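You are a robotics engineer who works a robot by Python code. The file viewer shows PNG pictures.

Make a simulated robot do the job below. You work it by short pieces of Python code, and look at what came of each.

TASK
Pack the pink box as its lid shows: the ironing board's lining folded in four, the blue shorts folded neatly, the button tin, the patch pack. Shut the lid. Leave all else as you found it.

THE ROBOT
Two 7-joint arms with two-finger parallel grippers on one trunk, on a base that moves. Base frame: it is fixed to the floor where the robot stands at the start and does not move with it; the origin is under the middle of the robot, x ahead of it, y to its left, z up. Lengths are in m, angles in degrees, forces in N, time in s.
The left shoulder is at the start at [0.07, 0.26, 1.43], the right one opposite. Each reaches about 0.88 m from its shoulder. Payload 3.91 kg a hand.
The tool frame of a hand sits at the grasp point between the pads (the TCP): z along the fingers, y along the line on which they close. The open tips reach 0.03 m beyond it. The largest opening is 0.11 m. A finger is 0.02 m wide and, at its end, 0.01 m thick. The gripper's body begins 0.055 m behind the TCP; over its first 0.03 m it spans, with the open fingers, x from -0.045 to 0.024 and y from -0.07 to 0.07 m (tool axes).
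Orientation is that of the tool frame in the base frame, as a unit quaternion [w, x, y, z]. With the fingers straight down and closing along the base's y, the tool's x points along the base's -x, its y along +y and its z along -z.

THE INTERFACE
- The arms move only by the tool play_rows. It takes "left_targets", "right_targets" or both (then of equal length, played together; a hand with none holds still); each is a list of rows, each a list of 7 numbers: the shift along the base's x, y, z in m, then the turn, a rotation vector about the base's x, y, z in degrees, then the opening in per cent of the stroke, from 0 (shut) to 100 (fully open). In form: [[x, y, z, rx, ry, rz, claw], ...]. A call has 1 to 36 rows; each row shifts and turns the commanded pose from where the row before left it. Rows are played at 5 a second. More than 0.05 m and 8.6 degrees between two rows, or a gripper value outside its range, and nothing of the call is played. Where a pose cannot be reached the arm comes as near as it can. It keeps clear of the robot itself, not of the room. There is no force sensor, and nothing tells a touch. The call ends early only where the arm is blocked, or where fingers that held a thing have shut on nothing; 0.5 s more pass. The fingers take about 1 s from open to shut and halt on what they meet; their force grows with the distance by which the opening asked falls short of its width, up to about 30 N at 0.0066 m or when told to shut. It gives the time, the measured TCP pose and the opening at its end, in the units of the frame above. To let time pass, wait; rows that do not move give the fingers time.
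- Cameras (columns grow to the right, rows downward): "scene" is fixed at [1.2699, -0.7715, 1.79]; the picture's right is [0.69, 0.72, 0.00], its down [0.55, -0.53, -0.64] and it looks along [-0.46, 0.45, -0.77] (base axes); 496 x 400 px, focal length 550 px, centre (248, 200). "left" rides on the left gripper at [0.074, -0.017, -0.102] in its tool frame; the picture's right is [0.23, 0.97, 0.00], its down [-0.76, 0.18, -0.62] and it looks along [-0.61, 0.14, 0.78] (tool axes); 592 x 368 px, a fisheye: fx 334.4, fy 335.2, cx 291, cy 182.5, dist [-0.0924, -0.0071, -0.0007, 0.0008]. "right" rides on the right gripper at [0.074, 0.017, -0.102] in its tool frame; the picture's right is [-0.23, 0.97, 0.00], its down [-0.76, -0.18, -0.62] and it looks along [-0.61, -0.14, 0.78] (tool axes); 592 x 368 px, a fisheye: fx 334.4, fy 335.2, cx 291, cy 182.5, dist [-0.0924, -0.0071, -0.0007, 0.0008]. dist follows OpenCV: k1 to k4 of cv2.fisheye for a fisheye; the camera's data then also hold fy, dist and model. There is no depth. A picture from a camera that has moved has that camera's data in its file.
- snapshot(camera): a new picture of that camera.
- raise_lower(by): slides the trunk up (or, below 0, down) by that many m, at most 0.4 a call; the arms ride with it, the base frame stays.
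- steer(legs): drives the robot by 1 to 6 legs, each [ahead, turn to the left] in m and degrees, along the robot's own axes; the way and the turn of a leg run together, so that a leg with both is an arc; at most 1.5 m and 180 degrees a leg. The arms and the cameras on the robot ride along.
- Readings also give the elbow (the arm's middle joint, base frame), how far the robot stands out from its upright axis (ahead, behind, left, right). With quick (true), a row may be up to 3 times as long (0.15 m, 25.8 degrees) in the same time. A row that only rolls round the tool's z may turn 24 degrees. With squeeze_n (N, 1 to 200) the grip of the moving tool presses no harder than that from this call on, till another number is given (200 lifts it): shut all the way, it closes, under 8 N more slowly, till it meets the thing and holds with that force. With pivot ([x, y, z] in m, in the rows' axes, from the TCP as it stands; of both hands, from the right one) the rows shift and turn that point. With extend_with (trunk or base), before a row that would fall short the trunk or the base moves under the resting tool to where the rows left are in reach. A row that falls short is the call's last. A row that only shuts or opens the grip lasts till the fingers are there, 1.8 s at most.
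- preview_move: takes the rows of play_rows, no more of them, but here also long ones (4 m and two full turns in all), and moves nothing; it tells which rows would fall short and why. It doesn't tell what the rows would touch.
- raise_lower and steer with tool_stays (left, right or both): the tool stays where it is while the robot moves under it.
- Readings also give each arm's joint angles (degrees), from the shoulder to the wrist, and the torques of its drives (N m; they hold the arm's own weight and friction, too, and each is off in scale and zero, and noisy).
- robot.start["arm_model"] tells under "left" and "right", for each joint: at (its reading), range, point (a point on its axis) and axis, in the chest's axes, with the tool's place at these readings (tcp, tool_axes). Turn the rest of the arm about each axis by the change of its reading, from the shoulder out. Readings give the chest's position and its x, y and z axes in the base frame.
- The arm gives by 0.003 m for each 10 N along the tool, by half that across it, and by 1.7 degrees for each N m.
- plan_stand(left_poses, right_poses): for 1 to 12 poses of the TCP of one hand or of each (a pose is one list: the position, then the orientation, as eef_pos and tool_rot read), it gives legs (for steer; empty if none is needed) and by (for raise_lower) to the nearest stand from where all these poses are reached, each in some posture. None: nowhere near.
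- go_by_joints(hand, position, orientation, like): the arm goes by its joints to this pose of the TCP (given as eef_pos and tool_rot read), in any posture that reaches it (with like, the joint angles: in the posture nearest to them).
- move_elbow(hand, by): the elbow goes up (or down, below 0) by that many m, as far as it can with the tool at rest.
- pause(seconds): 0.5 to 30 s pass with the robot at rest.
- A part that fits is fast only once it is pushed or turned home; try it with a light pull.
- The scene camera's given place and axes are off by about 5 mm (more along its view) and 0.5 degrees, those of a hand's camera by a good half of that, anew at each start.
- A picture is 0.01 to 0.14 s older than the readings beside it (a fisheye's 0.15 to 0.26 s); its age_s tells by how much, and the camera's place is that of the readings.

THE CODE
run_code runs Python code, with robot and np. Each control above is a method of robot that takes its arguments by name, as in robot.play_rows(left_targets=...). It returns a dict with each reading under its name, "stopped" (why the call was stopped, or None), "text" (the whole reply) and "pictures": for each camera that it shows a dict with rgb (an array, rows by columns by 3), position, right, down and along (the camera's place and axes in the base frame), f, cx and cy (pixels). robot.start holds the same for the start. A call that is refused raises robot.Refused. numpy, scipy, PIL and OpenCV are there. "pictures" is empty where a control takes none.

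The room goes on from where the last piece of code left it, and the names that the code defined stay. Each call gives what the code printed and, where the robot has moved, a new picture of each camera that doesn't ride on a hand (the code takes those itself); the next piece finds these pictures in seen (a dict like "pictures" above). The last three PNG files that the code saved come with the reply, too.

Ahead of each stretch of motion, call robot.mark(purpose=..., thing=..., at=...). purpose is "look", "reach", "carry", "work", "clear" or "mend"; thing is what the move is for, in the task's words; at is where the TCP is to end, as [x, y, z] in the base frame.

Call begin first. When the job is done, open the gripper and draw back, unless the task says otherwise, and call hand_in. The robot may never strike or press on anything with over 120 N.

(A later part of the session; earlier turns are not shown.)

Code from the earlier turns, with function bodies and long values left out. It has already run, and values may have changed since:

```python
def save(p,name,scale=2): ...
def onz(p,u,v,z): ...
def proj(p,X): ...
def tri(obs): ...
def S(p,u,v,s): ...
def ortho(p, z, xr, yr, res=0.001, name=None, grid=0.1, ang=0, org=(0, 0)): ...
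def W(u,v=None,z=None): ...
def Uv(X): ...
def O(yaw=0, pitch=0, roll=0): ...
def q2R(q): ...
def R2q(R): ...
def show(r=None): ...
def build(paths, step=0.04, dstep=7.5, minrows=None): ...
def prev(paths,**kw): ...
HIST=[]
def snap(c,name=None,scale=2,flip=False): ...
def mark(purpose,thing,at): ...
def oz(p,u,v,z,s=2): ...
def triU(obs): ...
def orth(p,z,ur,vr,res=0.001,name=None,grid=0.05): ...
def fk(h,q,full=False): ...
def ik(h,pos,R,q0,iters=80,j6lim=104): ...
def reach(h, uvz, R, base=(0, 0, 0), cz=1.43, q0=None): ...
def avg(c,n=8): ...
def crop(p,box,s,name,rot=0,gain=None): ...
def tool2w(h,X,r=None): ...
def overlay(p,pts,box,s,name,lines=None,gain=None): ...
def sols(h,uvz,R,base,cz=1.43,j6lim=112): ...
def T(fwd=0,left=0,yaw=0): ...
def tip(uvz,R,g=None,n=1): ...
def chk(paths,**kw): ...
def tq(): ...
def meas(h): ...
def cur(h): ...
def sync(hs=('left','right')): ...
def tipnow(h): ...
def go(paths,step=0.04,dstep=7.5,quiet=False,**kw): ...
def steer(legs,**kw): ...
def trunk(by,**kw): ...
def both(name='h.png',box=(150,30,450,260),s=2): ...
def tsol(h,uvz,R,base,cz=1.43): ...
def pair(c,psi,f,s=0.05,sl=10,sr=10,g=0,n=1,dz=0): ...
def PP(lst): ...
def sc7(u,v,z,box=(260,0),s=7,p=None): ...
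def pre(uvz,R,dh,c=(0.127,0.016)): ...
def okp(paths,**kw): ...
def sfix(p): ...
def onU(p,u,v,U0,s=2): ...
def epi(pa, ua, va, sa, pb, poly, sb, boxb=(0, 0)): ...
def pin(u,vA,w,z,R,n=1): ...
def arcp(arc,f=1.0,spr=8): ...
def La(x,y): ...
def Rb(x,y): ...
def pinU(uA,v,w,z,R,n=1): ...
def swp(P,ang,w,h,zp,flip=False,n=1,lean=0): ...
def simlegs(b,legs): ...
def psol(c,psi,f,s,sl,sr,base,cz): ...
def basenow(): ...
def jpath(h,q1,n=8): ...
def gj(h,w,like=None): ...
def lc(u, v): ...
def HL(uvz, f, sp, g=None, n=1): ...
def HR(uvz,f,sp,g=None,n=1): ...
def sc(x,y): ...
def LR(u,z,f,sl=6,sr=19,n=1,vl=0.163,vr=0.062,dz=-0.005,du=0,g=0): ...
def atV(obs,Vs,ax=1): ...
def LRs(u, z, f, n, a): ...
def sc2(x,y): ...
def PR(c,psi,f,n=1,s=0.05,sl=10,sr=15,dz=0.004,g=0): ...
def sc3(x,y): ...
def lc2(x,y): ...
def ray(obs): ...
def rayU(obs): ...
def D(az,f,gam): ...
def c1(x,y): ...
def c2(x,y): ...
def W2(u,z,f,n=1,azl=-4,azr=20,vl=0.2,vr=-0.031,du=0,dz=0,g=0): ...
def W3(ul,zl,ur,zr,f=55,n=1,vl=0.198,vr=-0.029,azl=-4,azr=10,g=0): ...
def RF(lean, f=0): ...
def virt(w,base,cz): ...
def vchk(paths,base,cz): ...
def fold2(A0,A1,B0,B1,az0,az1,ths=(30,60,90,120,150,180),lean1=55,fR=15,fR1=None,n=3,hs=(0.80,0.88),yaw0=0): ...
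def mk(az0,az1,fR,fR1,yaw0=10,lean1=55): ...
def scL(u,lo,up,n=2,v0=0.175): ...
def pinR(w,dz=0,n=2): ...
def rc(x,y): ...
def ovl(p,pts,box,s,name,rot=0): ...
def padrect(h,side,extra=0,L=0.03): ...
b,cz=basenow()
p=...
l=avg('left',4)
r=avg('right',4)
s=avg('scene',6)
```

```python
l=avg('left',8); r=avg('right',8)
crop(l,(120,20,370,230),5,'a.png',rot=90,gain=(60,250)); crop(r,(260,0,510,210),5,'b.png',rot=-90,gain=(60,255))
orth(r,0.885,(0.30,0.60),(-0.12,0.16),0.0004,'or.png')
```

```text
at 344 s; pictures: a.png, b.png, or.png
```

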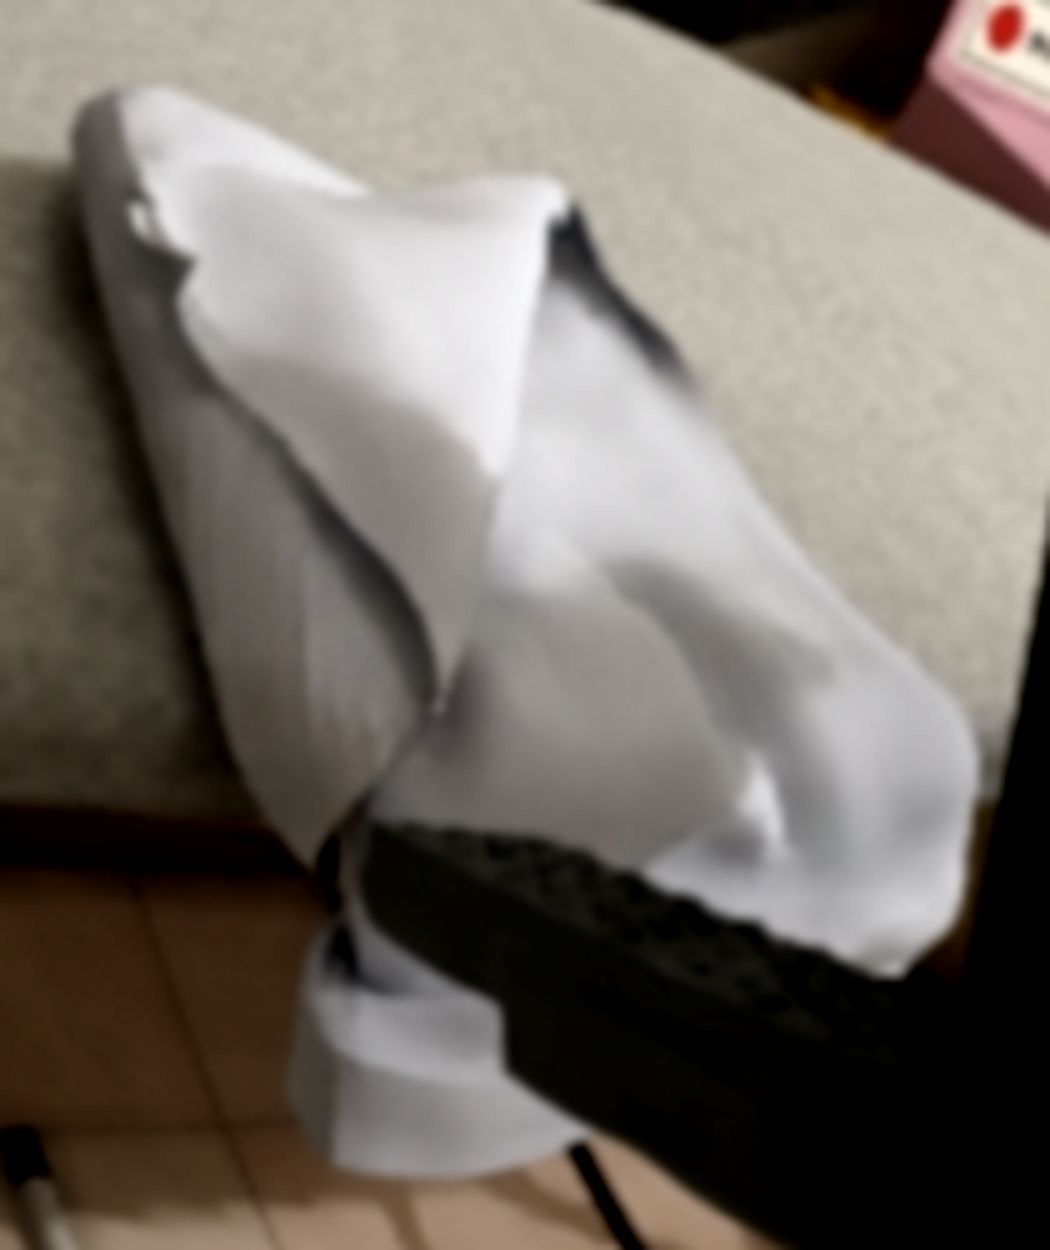

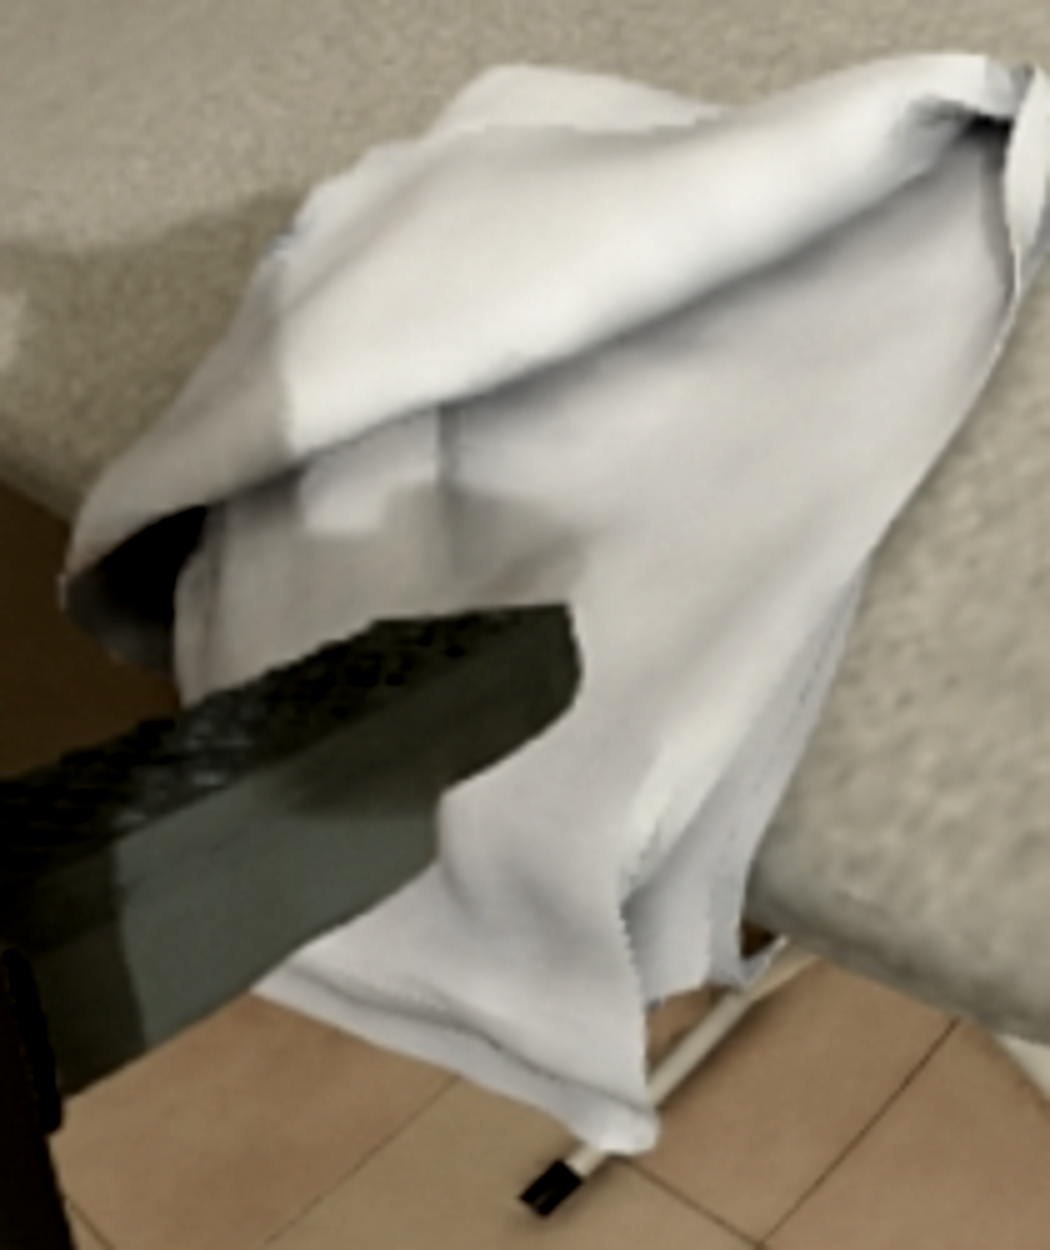

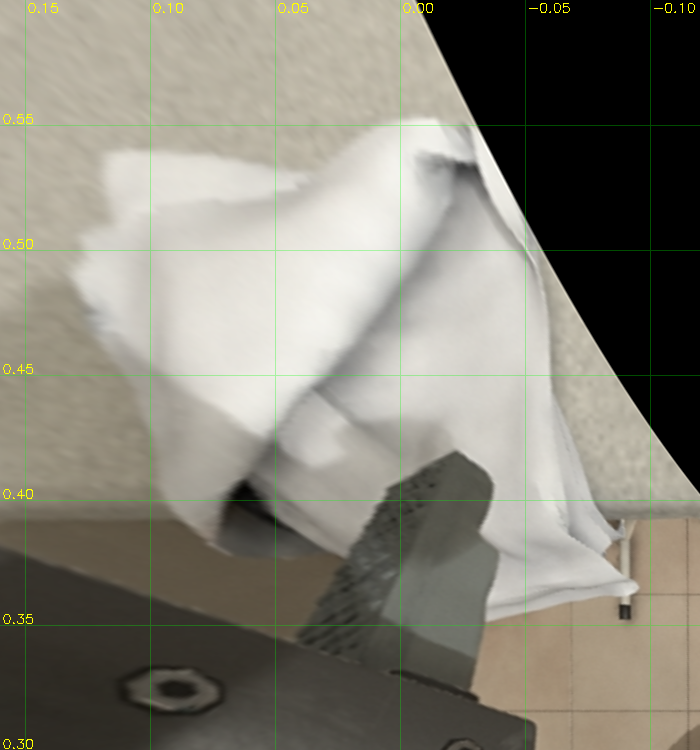

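```python
s=avg('scene',12); sf=sfix(s)
def la(x,y): return (l,120+(1250-y)/5-0.5,20+x/5-0.5)
def rb(x,y): return (r,260+y/5-0.5,(1050-x)/5-0.5)
def sc(x,y): return (sf,250+x/10-0.5,y/10-0.5)
print('L3 corner',triU([rb(650,1140),sc(168,578)]))
print('L3 corner3',triU([rb(650,1140),sc(168,578),S(HIST[-8][1],462,195,2)]) if 0 else '')
print('L4 corner',triU([la(135,210),sc(545,92)]),triU([la(135,210),rb(310,190)]),triU([la(135,210),rb(280,255)]),triU([la(135,210),rb(380,148)]))
print('far right',triU([la(565,200),rb(1015,75),sc(752,385)]))
print('far left',triU([la(140,88),rb(510,65),sc(690,120)]))
print('outer near-left',triU([la(318,872),rb(62,600),sc(245,158)]))
print('hinge near',triU([la(440,710),rb(130,445)]))
print('inner fold end',atV(la(335,1165),[0.35,0.365,0.38],0))
crop(l,(290,25,365,85),14,'a.png',rot=90,gain=(100,255)); crop(r,(270,110,340,180),14,'b.png',rot=-90,gain=(130,255)); crop(s,(285,2,330,26),24,'sc.png',gain=(110,230))
```

```text
L3 corner (array([ 0.3715, -0.0663,  0.8353]), [0.0015, 0.0015])
L3 corner3 
L4 corner (array([0.4673, 0.0858, 0.9071]), [0.0008, 0.0008]) (array([0.4677, 0.0861, 0.9075]), [0.0003, 0.0003]) (array([0.4585, 0.0875, 0.9059]), [0.0061, 0.0061]) (array([0.4816, 0.0815, 0.9036]), [0.0031, 0.0031])
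far right (array([ 0.5344, -0.0343,  0.8937]), [0.0026, 0.001, 0.0035])
far left (array([0.5121, 0.075 , 0.9057]), [0.0012, 0.0023, 0.0022])
outer near-left (array([0.3776, 0.0758, 0.8817]), [0.0046, 0.0025, 0.0028])
hinge near (array([0.3958, 0.059 , 0.8993]), [0.0097, 0.0097])
inner fold end [[0.35, 0.07, 0.847], [0.365, 0.051, 0.816], [0.38, 0.033, 0.784]]
at 344 s; pictures: a.png, b.png, sc.png
```

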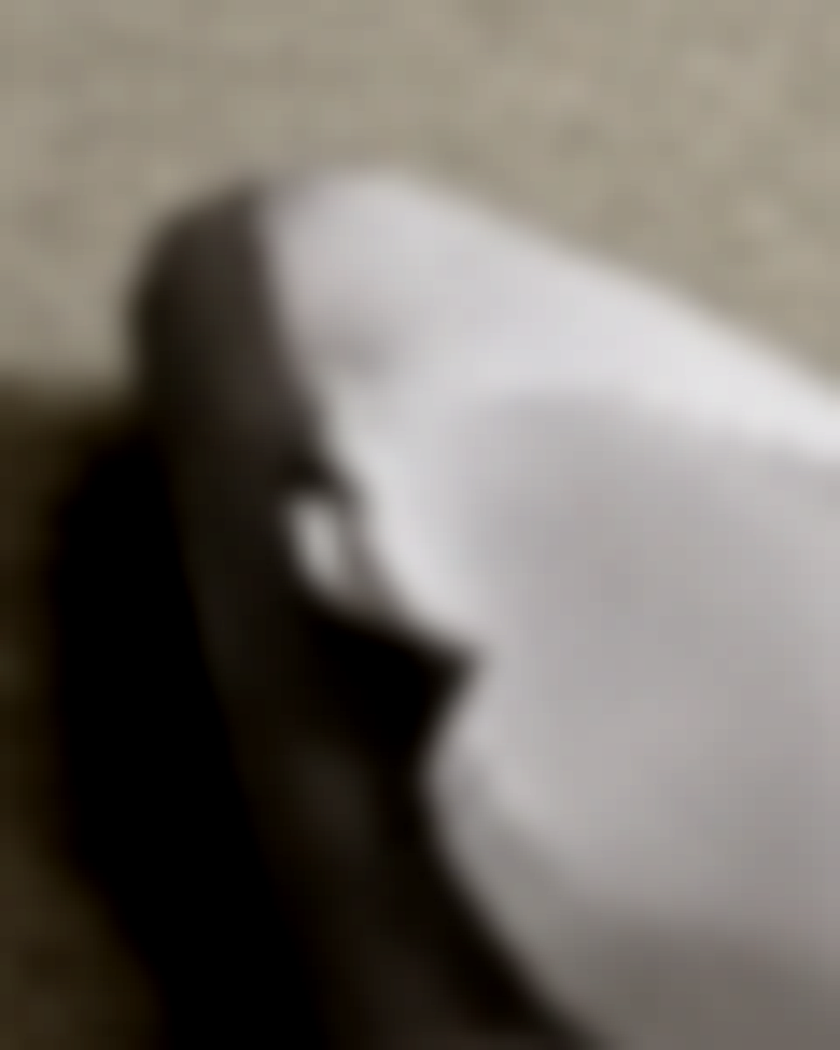

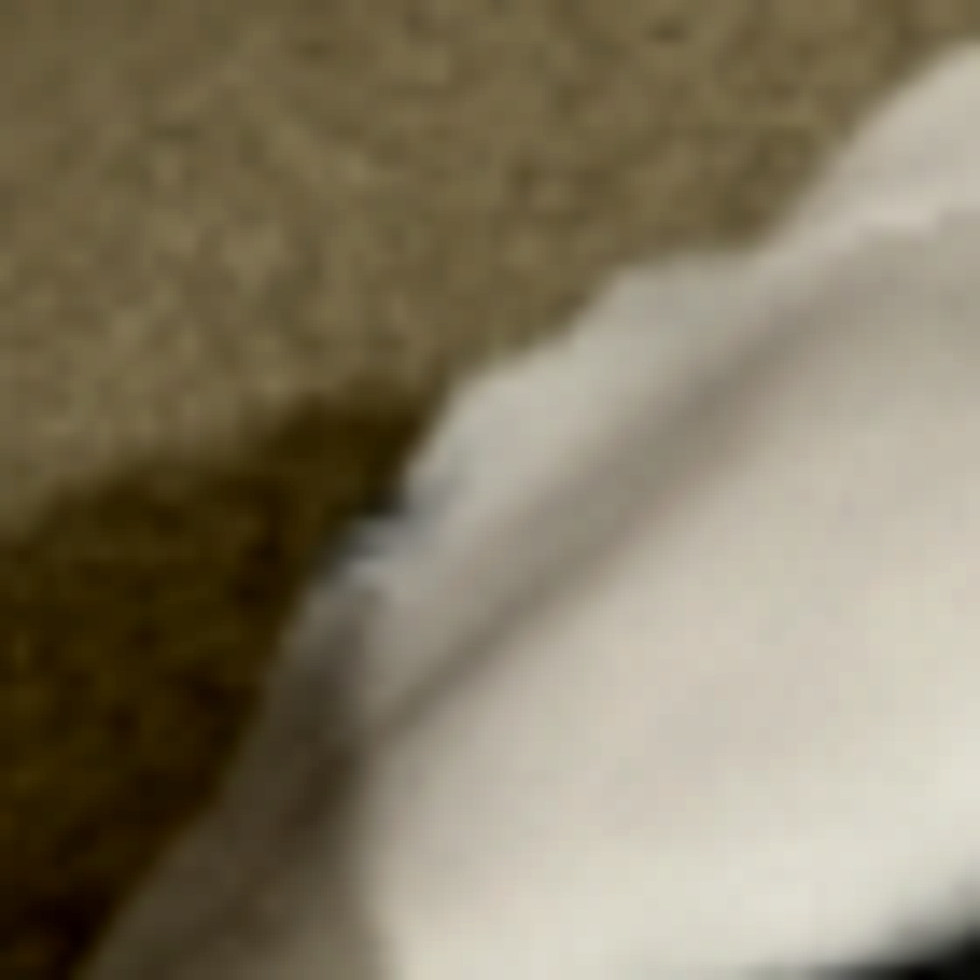

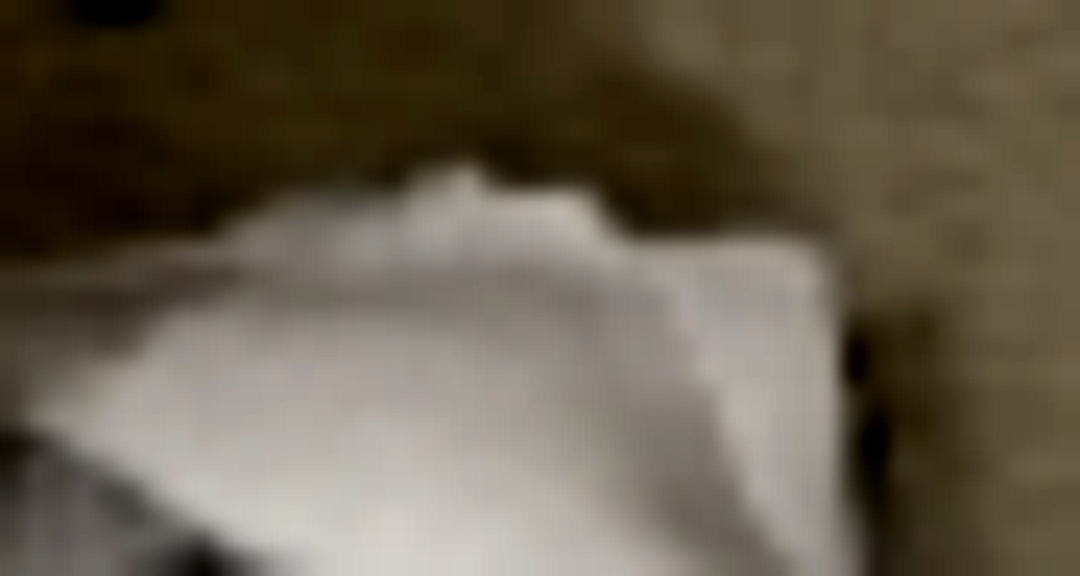

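```python
def lowpin(P,R,w,n=1,g=None):
    """inner face tip of the lower/near finger at P"""
    y=Uv(R.apply([0,1,0])); y=y if y[2]>0 else -y
    return tip(np.array(P)+y*w/2,R,(w/0.11*100 if g is None else g),n)
RP=D(62,14,90); PP0=np.array([0.456,0.060,0.895])
p={'right':[lowpin(PP0+[-0.01,-0.03,0.05],D(50,28,90),0.05,2),lowpin(PP0+[0,0,0.025],RP,0.045,2),lowpin(PP0,RP,0.045,4)],
   'left':[tip((0.35,0.13,0.95),D(-15,58,-90),70),tip((0.34,0.15,0.945),D(-20,62,-90),70),tip((0.34,0.15,0.945),D(-20,62,-90),70)]}
q={'right':p['right']+[tip((0.44,0.03,0.96),D(55,35,90),0),tip((0.40,-0.03,0.93),D(45,60,90),0),tip((0.385,-0.05,0.897),D(40,75,90),0)],'left':p['left']+[p['left'][-1]]*3}
mark('mend',"ironing board's lining",(0.46,0.075,0.93))
if chk(q):
    go(p)
    l=avg('left',4); r=avg('right',4); s=avg('scene',6); save(l,'l.png',2); save(r,'r.png',2); crop(s,(250,0,360,75),10,'sc.png')
```

```text
22 rows: every row is in reach
t 350.4 stopped None base [-0.1504 -0.0833] 27.9 chest z 1.3387
  left UVz [0.3194 0.163  0.9589] ypr [-110.1    0.1   62.1] w 0.0773 j [46.6, 28.7, -85.5, 104.9, -0.5, -35.0, -31.9] elb [-0.0556  0.4379  1.102 ]
  right UVz [0.462  0.0736 0.9288] ypr [152.1   0.  -14.2] w 0.0462 j [70.7, 21.0, -84.7, 73.5, -68.5, -20.1, 11.7] elb [ 0.3894 -0.2118  1.221 ]
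  tips [0.3443 0.1539 0.9449] [0.4655 0.0801 0.8997] meas-cmd [array([ 4.3,  4. , -0.2]), array([-0.8,  0.7, -0.8])]
at 350 s; pictures: scene, l.png, r.png, sc.png
```

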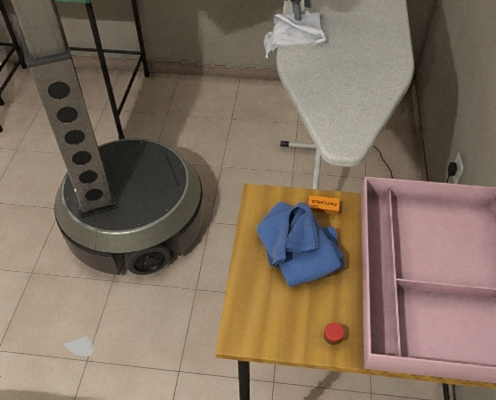

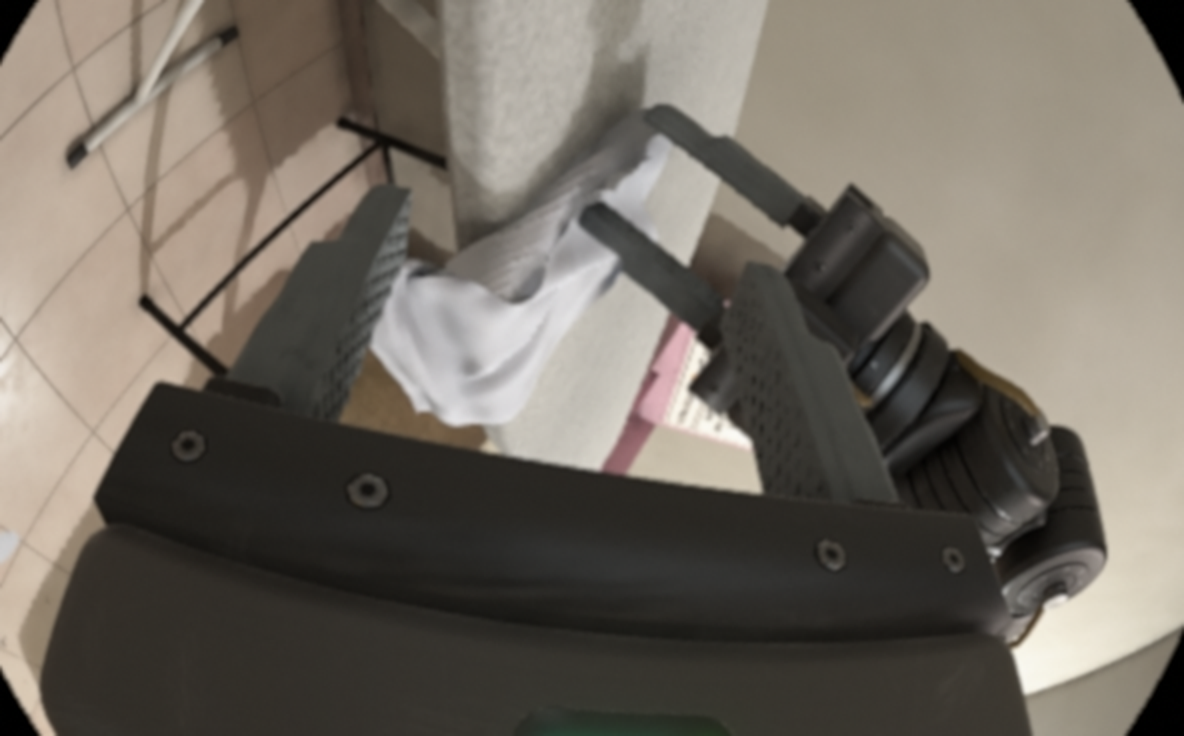

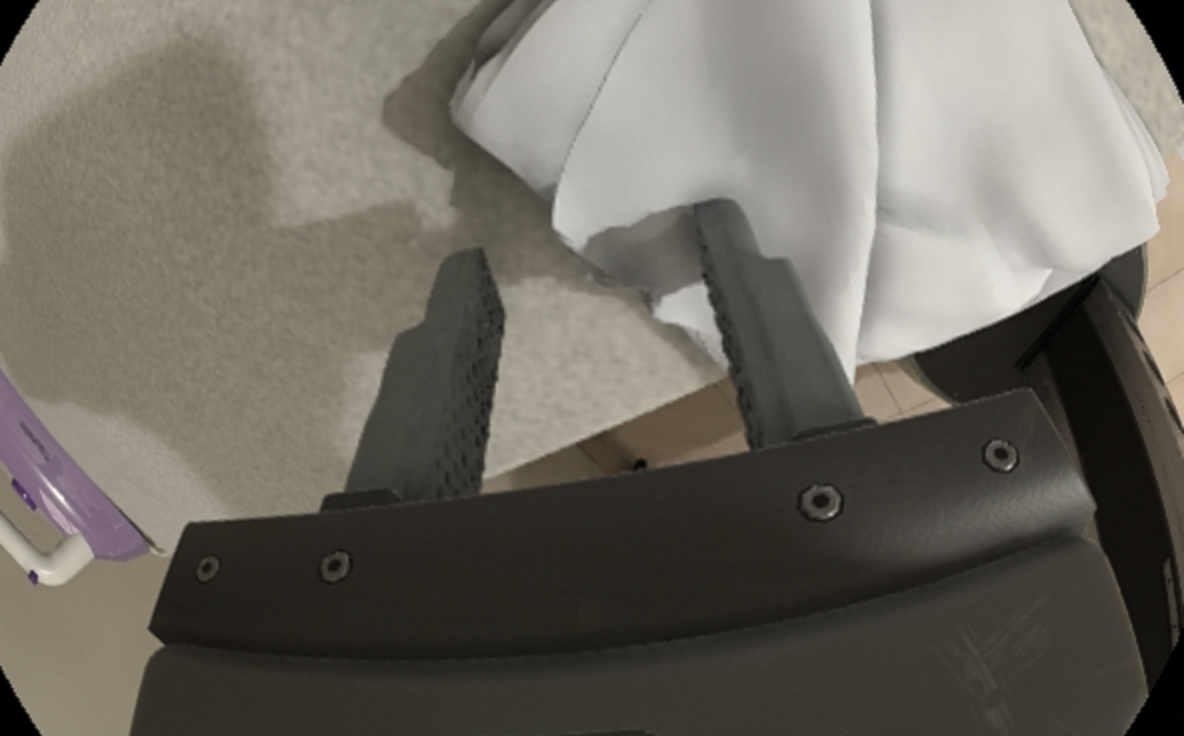

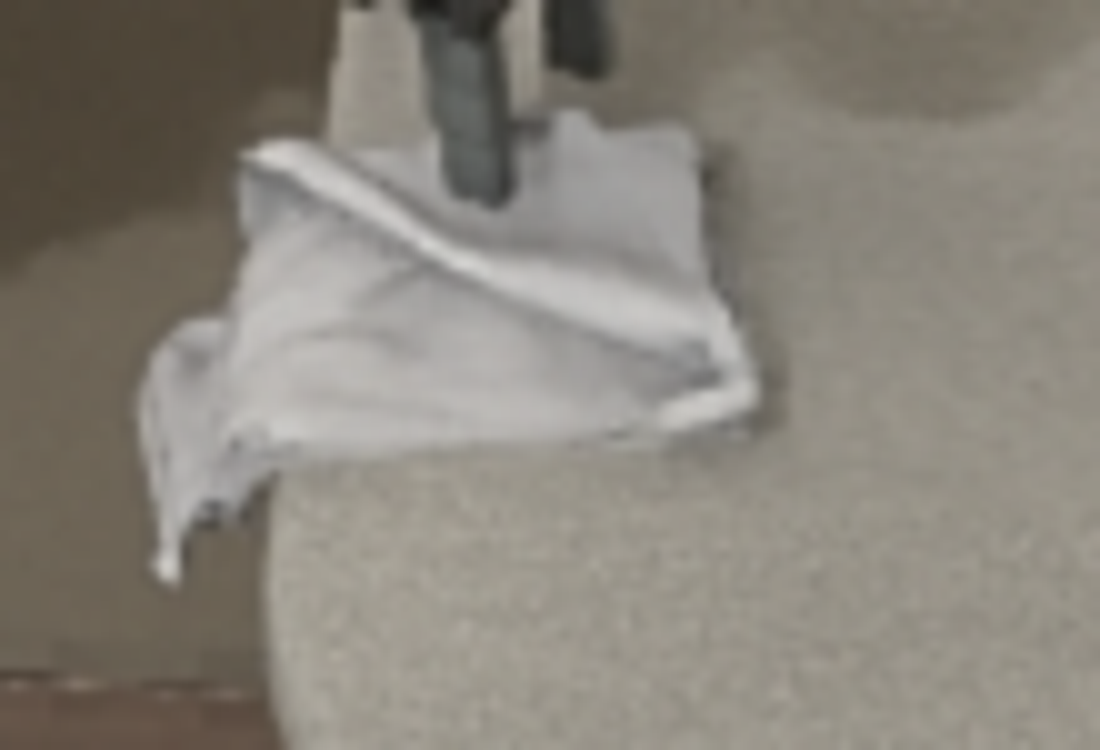

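```python
sf=sfix(s)
print(triU([S(r,555,225,2),sc(585,112)]),triU([S(r,600,280,2),sc(560,112)]))
crop(l,(250,35,360,135),10,'a.png',rot=60,gain=(50,240)); crop(r,(250,80,380,190),8,'b.png',gain=(60,230))
```

```text
(array([0.479 , 0.0734, 0.908 ]), [0.0, 0.0]) (array([0.4687, 0.0693, 0.9124]), [0.0037, 0.0037])
at 350 s; pictures: a.png, b.png
```

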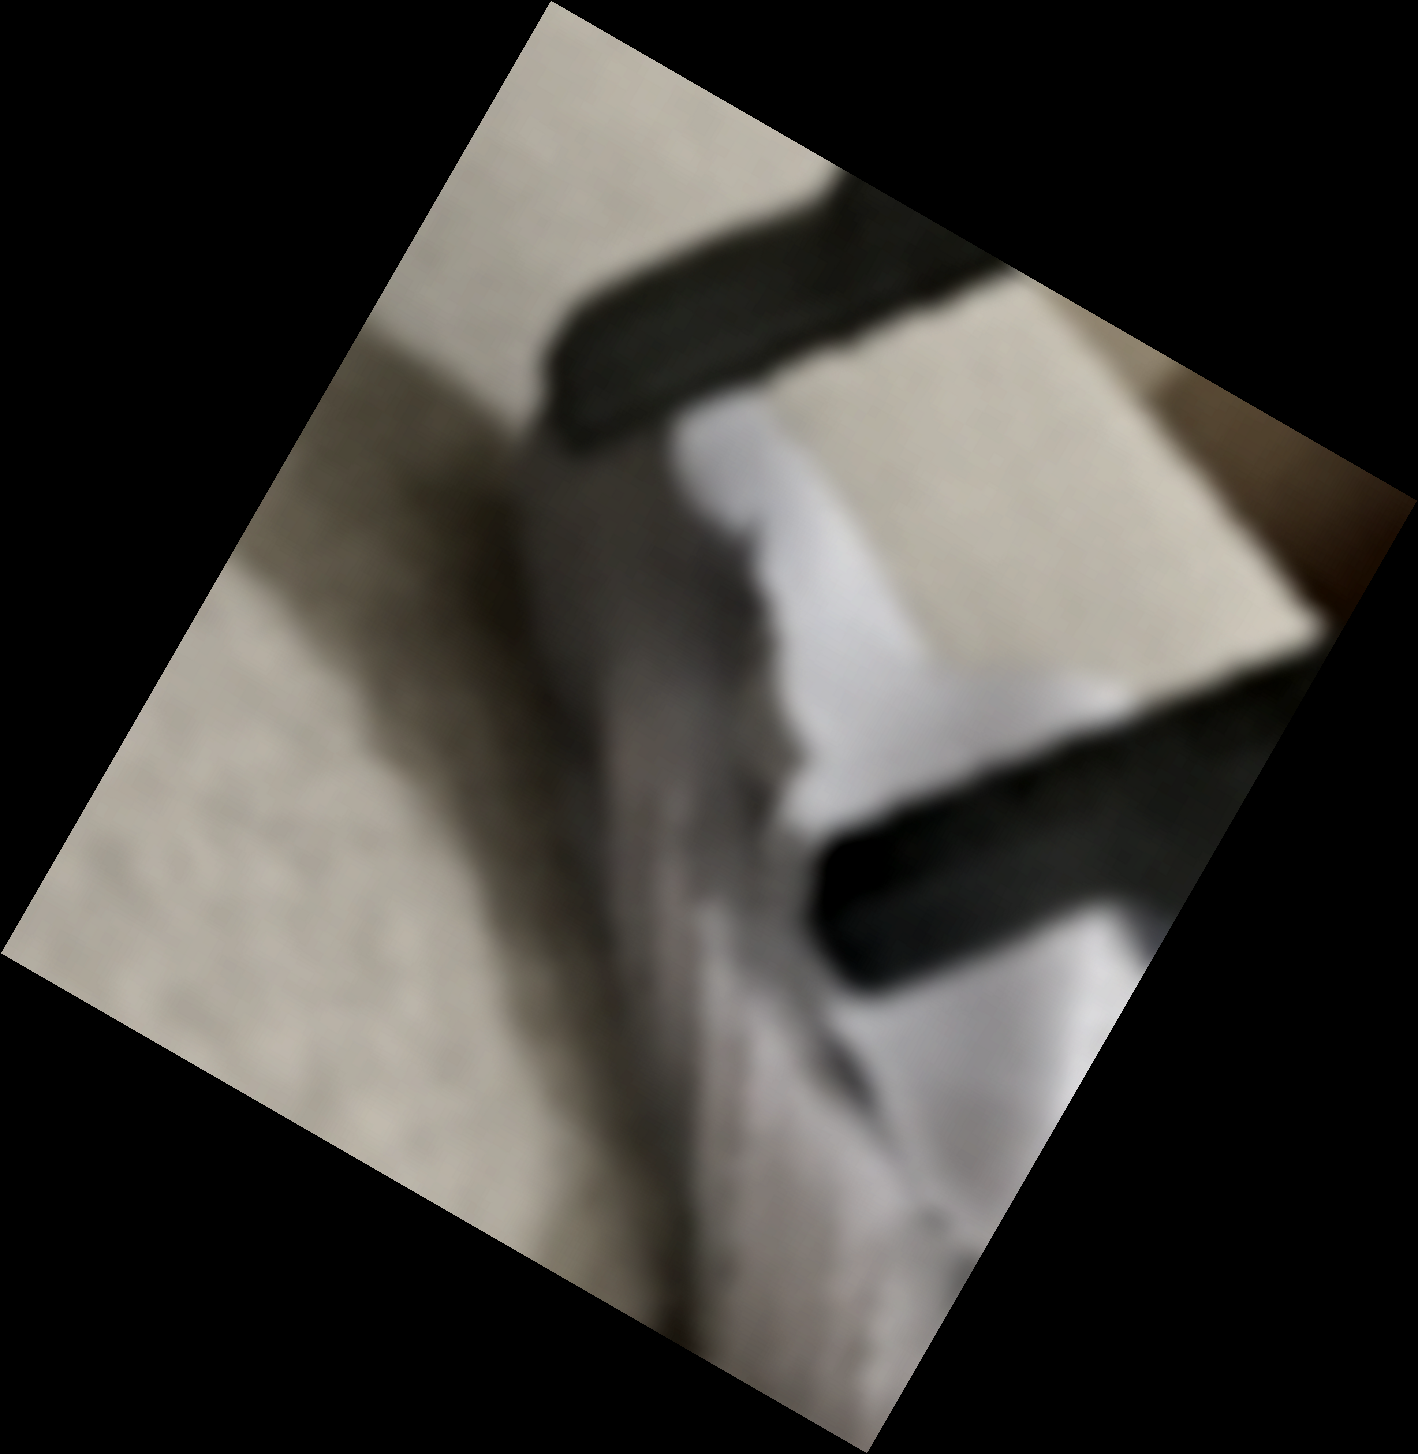

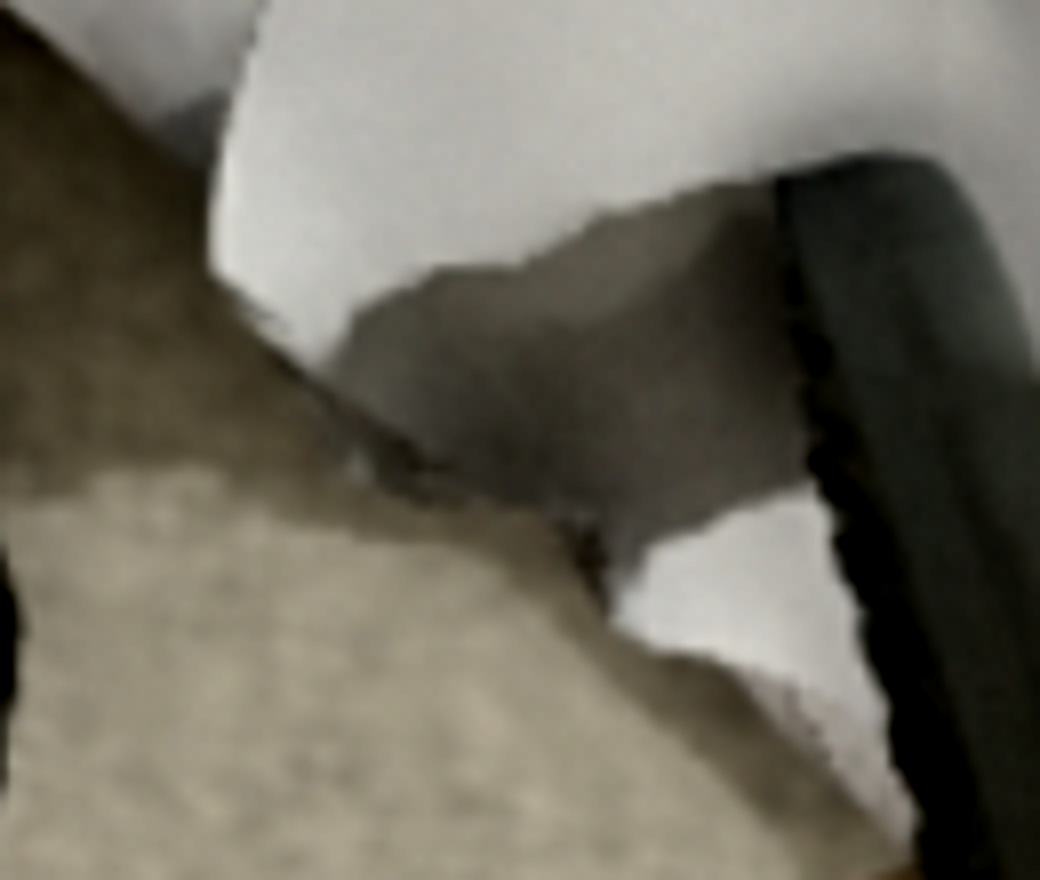

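```python
p={'right':[lowpin(PP0+[0,0,-0.001],RP,0.022,3),lowpin(PP0+[0,0,-0.001],RP,0.002,4,g=0),lowpin(PP0+[0,0,-0.001],RP,0.002,3,g=0),tip((0.45,0.048,0.93),D(60,22,90),0,3),tip((0.44,0.025,0.955),D(55,35,90),0,3)]}
go(p)
l=avg('left',4); r=avg('right',4); s=avg('scene',6); save(l,'l.png',2); save(r,'r.png',2); crop(s,(250,0,360,75),10,'sc.png')
```

```text
t 354.2 stopped None base [-0.1504 -0.0833] 27.9 chest z 1.3387
  left UVz [0.3194 0.1633 0.9588] ypr [-110.1    0.2   62.1] w 0.0773 j [46.6, 28.7, -85.5, 104.9, -0.5, -35.0, -31.9] elb [-0.0556  0.4379  1.102 ]
  right UVz [0.4294 0.0117 0.9791] ypr [145.   -0.1 -34.9] w 0.0015 j [62.8, 41.6, -78.8, 110.3, -55.2, -39.7, 21.1] elb [ 0.3828 -0.353   1.205 ]
  tips [0.3442 0.1541 0.9448] [0.4393 0.0257 0.9545] meas-cmd [array([ 4.3,  4.2, -0.3]), array([-0.7,  0.8, -0.5])]
at 354 s; pictures: scene, l.png, r.png, sc.png
```

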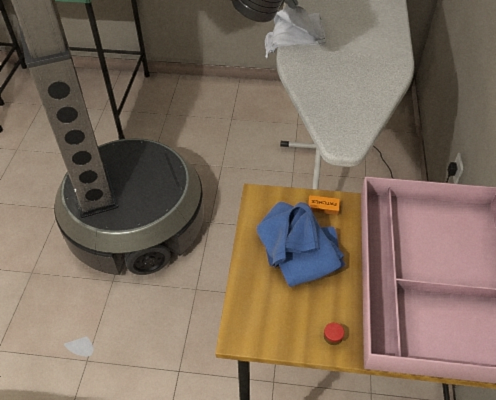

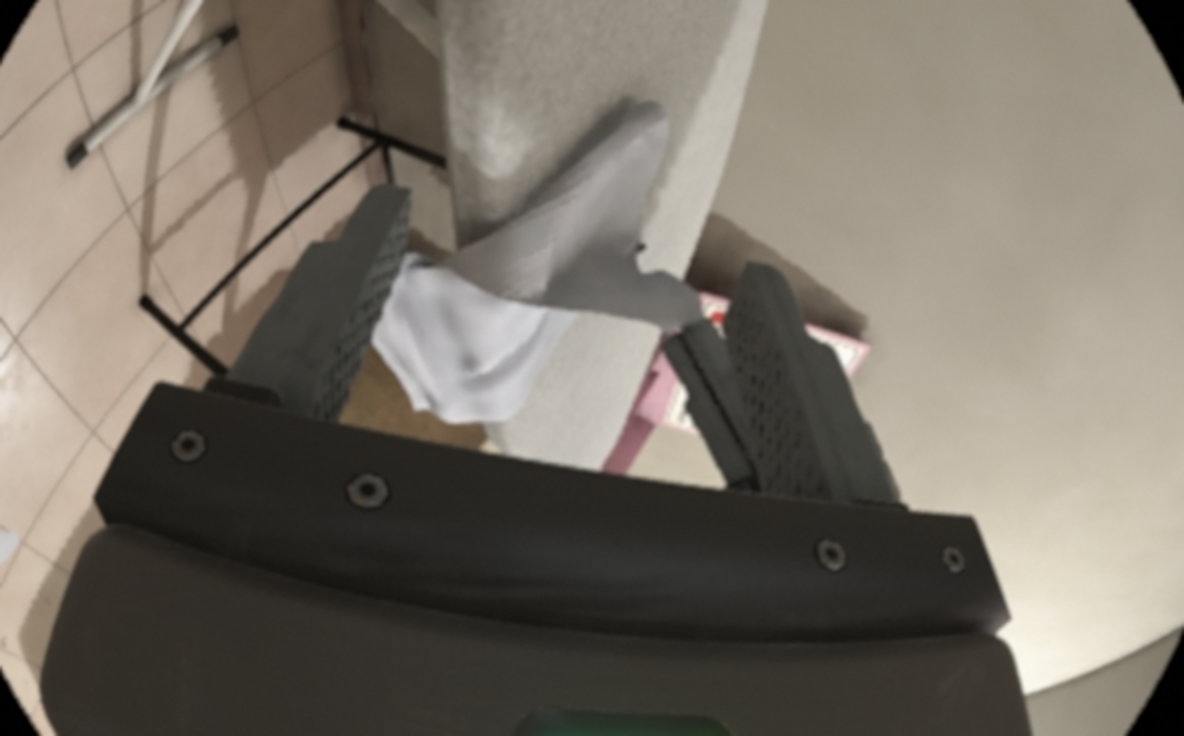

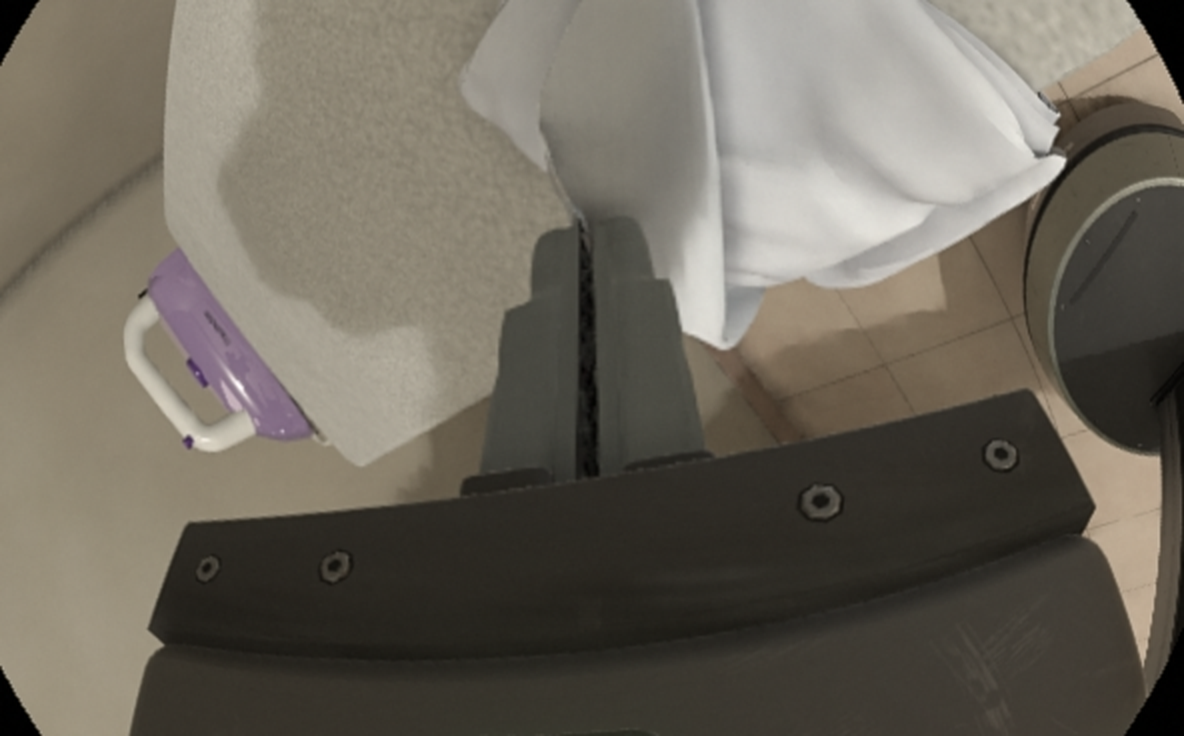

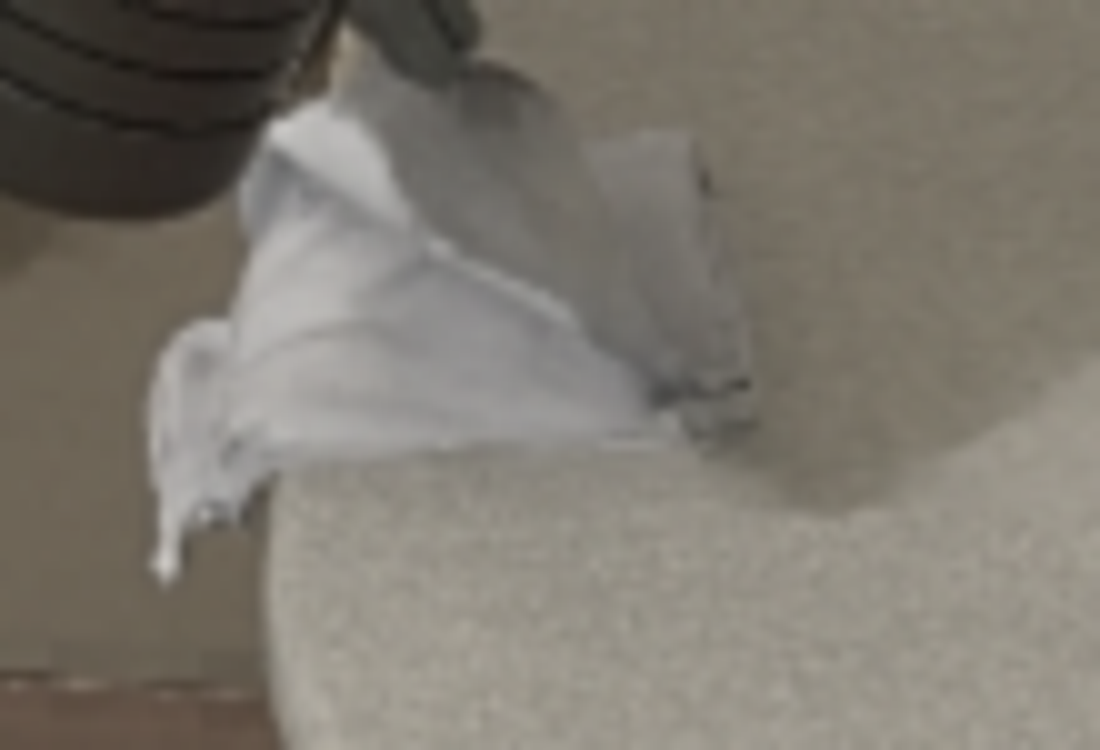

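```python
mark('mend',"ironing board's lining",(0.345,-0.06,0.90))
p={'right':[tip((0.41,-0.005,0.955),D(55,50,90),0,3),tip((0.38,-0.028,0.93),D(52,66,90),0,3),tip((0.358,-0.04,0.90),D(50,80,90),0,4)],
   'left':[tip((0.32,0.10,0.92),D(-18,72,-90),80),tip((0.305,0.05,0.89),D(-17,82,-90),100),tip((0.305,0.02,0.87),D(-16,88,-90),100)]}
q={'right':p['right']+[p['right'][-1]]*2,'left':p['left']+[tip((0.39,-0.005,0.86),D(-16,88,-90),100),tip((0.36,0.0,0.89),D(-16,88,-90),0)]}
if chk(q):
    go(p)
    l=avg('left',4); r=avg('right',4); s=avg('scene',6); save(l,'l.png',2); save(r,'r.png',2); crop(s,(250,0,360,75),10,'sc.png')
```

```text
18 rows: every row is in reach
t 356.6 stopped None base [-0.1504 -0.0833] 27.9 chest z 1.3386
  left UVz [0.2804 0.0323 0.8711] ypr [-106.3    0.2   88.3] w 0.1099 j [20.8, 9.5, -91.1, 78.3, 42.4, -0.9, -60.3] elb [-0.1039  0.2729  0.985 ]
  right UVz [ 0.3383 -0.0619  0.9048] ypr [140.    0.  -79.9] w 0.0015 j [10.8, 45.3, -78.9, 108.7, 49.7, -11.0, -59.1] elb [ 0.2035 -0.4694  1.057 ]
  tips [0.3092 0.0239 0.8702] [ 0.3572 -0.0393  0.8995] meas-cmd [array([4.2, 4. , 0.1]), array([-0.8,  0.7, -0.4])]
at 357 s; pictures: scene, l.png, r.png, sc.png
```

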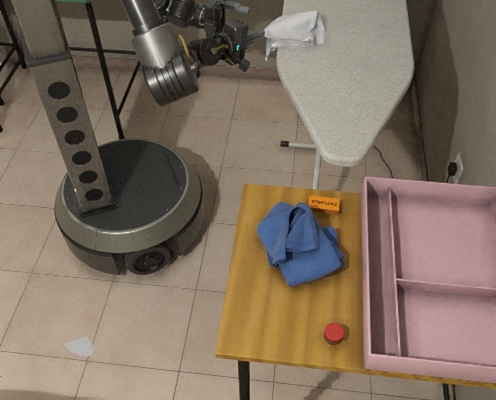

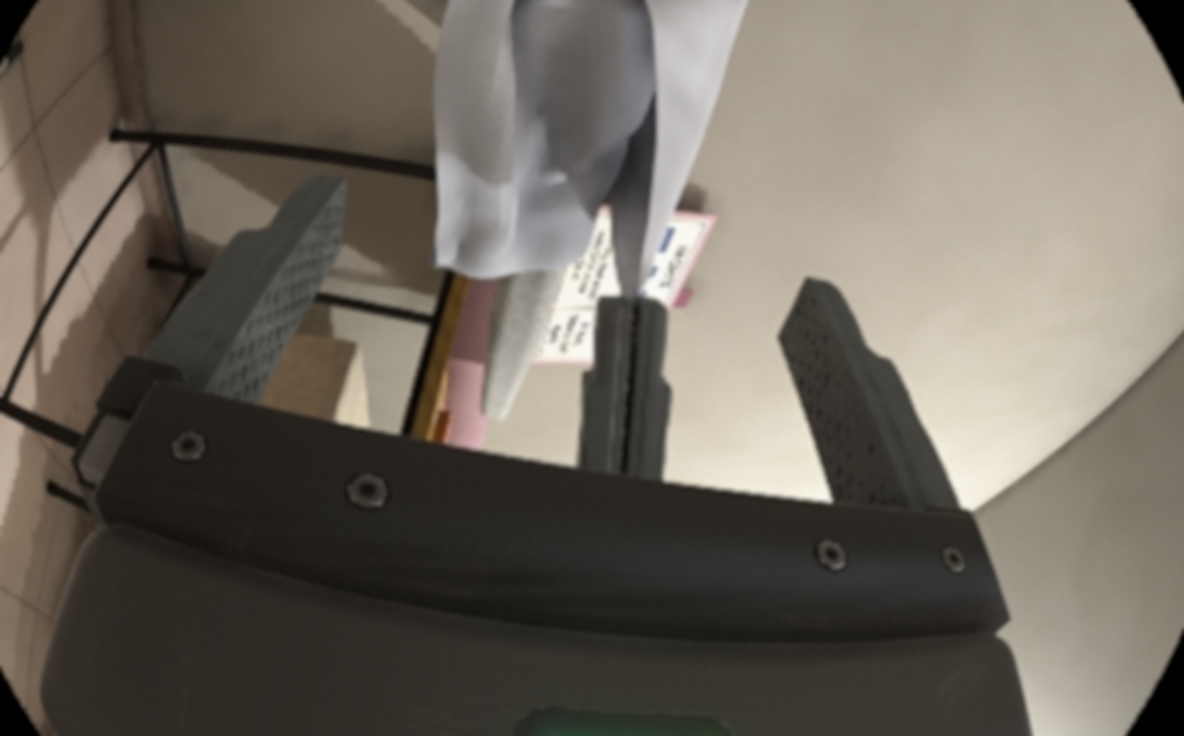

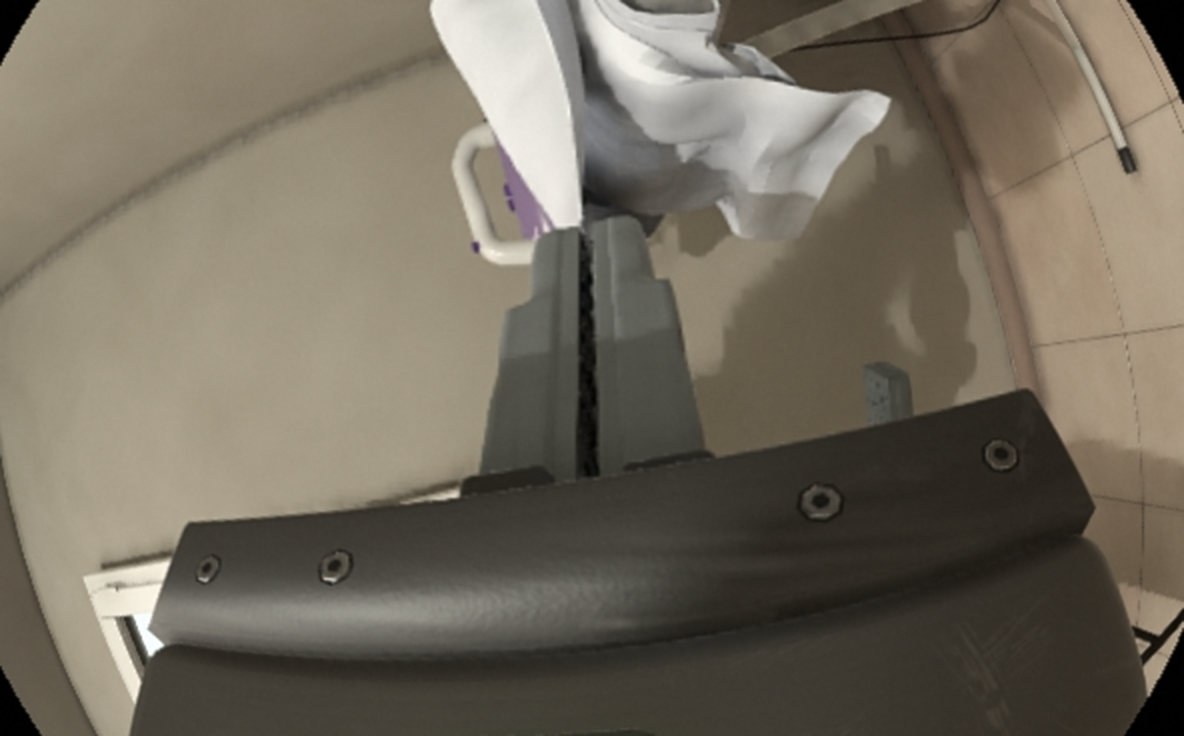

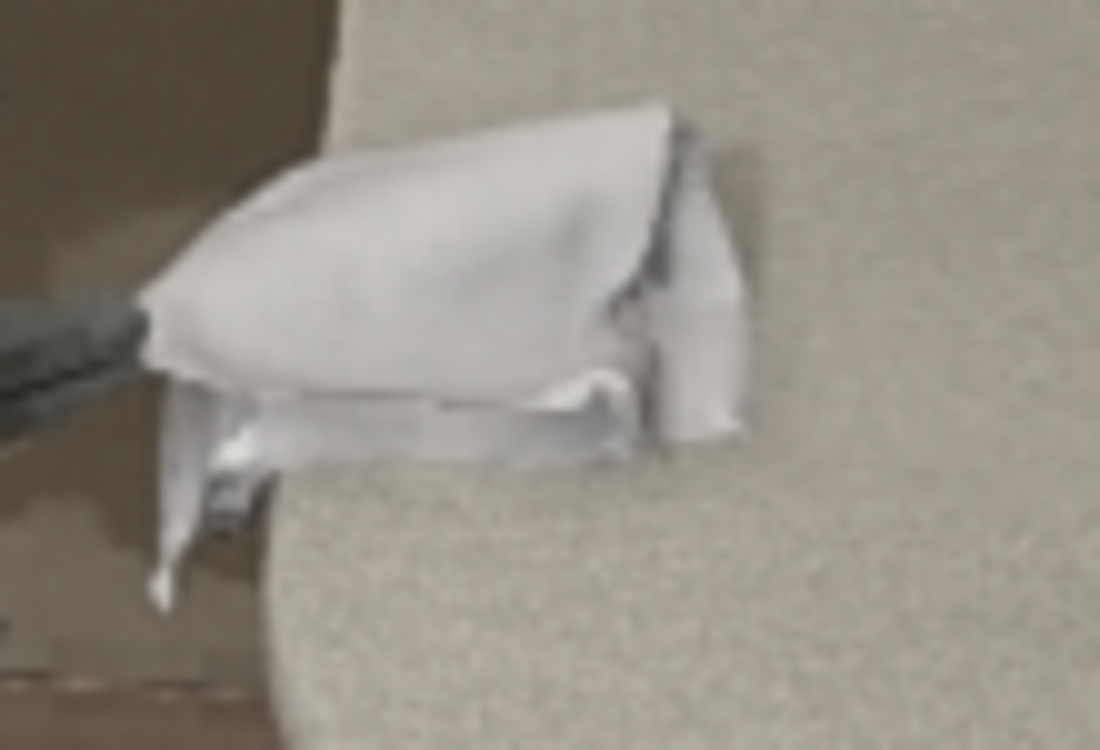

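```python
sync(); sf=sfix(s)
print('L3 corner',triU([S(r,888,100,2),S(l,438,266,2),sc(163,608)]))
for q in[(437,200),(435,130),(437,60),(448,0)]: print('L3 edge',q,atV(S(l,*q,2),[0.36,0.37,0.38],0))
for q in[(850,155),(820,200),(795,238)]: print('L3 edge r',q,atV(S(r,*q,2),[0.36,0.37,0.38],0))
for q in[(645,250),(652,180),(655,100),(650,20)]: print('L4 edge',q,atV(S(l,*q,2),[0.9,0.895,0.89],2))
print('L1L2',atV(S(r,790,80,2),[0.375,0.385],0),atV(S(r,718,42,2),[0.375,0.385],0))
print(Uv(l['position']),Uv(r['position']))
crop(r,(270,0,460,130),6,'a.png',rot=-90)
```

```text
L3 corner (array([ 0.3718, -0.062 ,  0.823 ]), [0.0017, 0.0044, 0.0036])
L3 edge (437, 200) [[0.36, -0.012, 0.826], [0.37, -0.021, 0.824], [0.38, -0.031, 0.822]]
L3 edge (435, 130) [[0.36, 0.016, 0.823], [0.37, 0.008, 0.821], [0.38, 0.001, 0.819]]
L3 edge (437, 60) [[0.36, 0.04, 0.822], [0.37, 0.035, 0.82], [0.38, 0.029, 0.817]]
L3 edge (448, 0) [[0.36, 0.06, 0.823], [0.37, 0.056, 0.82], [0.38, 0.051, 0.818]]
L3 edge r (850, 155) [[0.36, -0.066, 0.84], [0.37, -0.027, 0.819], [0.38, 0.011, 0.798]]
L3 edge r (820, 200) [[0.36, -0.025, 0.832], [0.37, 0.026, 0.809], [0.38, 0.077, 0.786]]
L3 edge r (795, 238) [[0.36, 0.033, 0.821], [0.37, 0.102, 0.795], [0.38, 0.171, 0.768]]
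L4 edge (645, 250) [[0.378, -0.032, 0.9], [0.357, -0.012, 0.895], [0.337, 0.007, 0.89]]
L4 edge (652, 180) [[0.411, -0.025, 0.9], [0.387, -0.006, 0.895], [0.362, 0.012, 0.89]]
L4 edge (655, 100) [[0.47, -0.022, 0.9], [0.438, -0.003, 0.895], [0.407, 0.015, 0.89]]
L4 edge (650, 20) [[0.595, -0.033, 0.9], [0.549, -0.014, 0.895], [0.503, 0.006, 0.89]]
L1L2 [[0.375, -0.076, 0.851], [0.385, -0.052, 0.84]] [[0.375, -0.098, 0.871], [0.385, -0.079, 0.863]]
[0.2023 0.1323 0.8574] [ 0.3279 -0.1886  0.9057]
at 357 s; pictures: a.png
```

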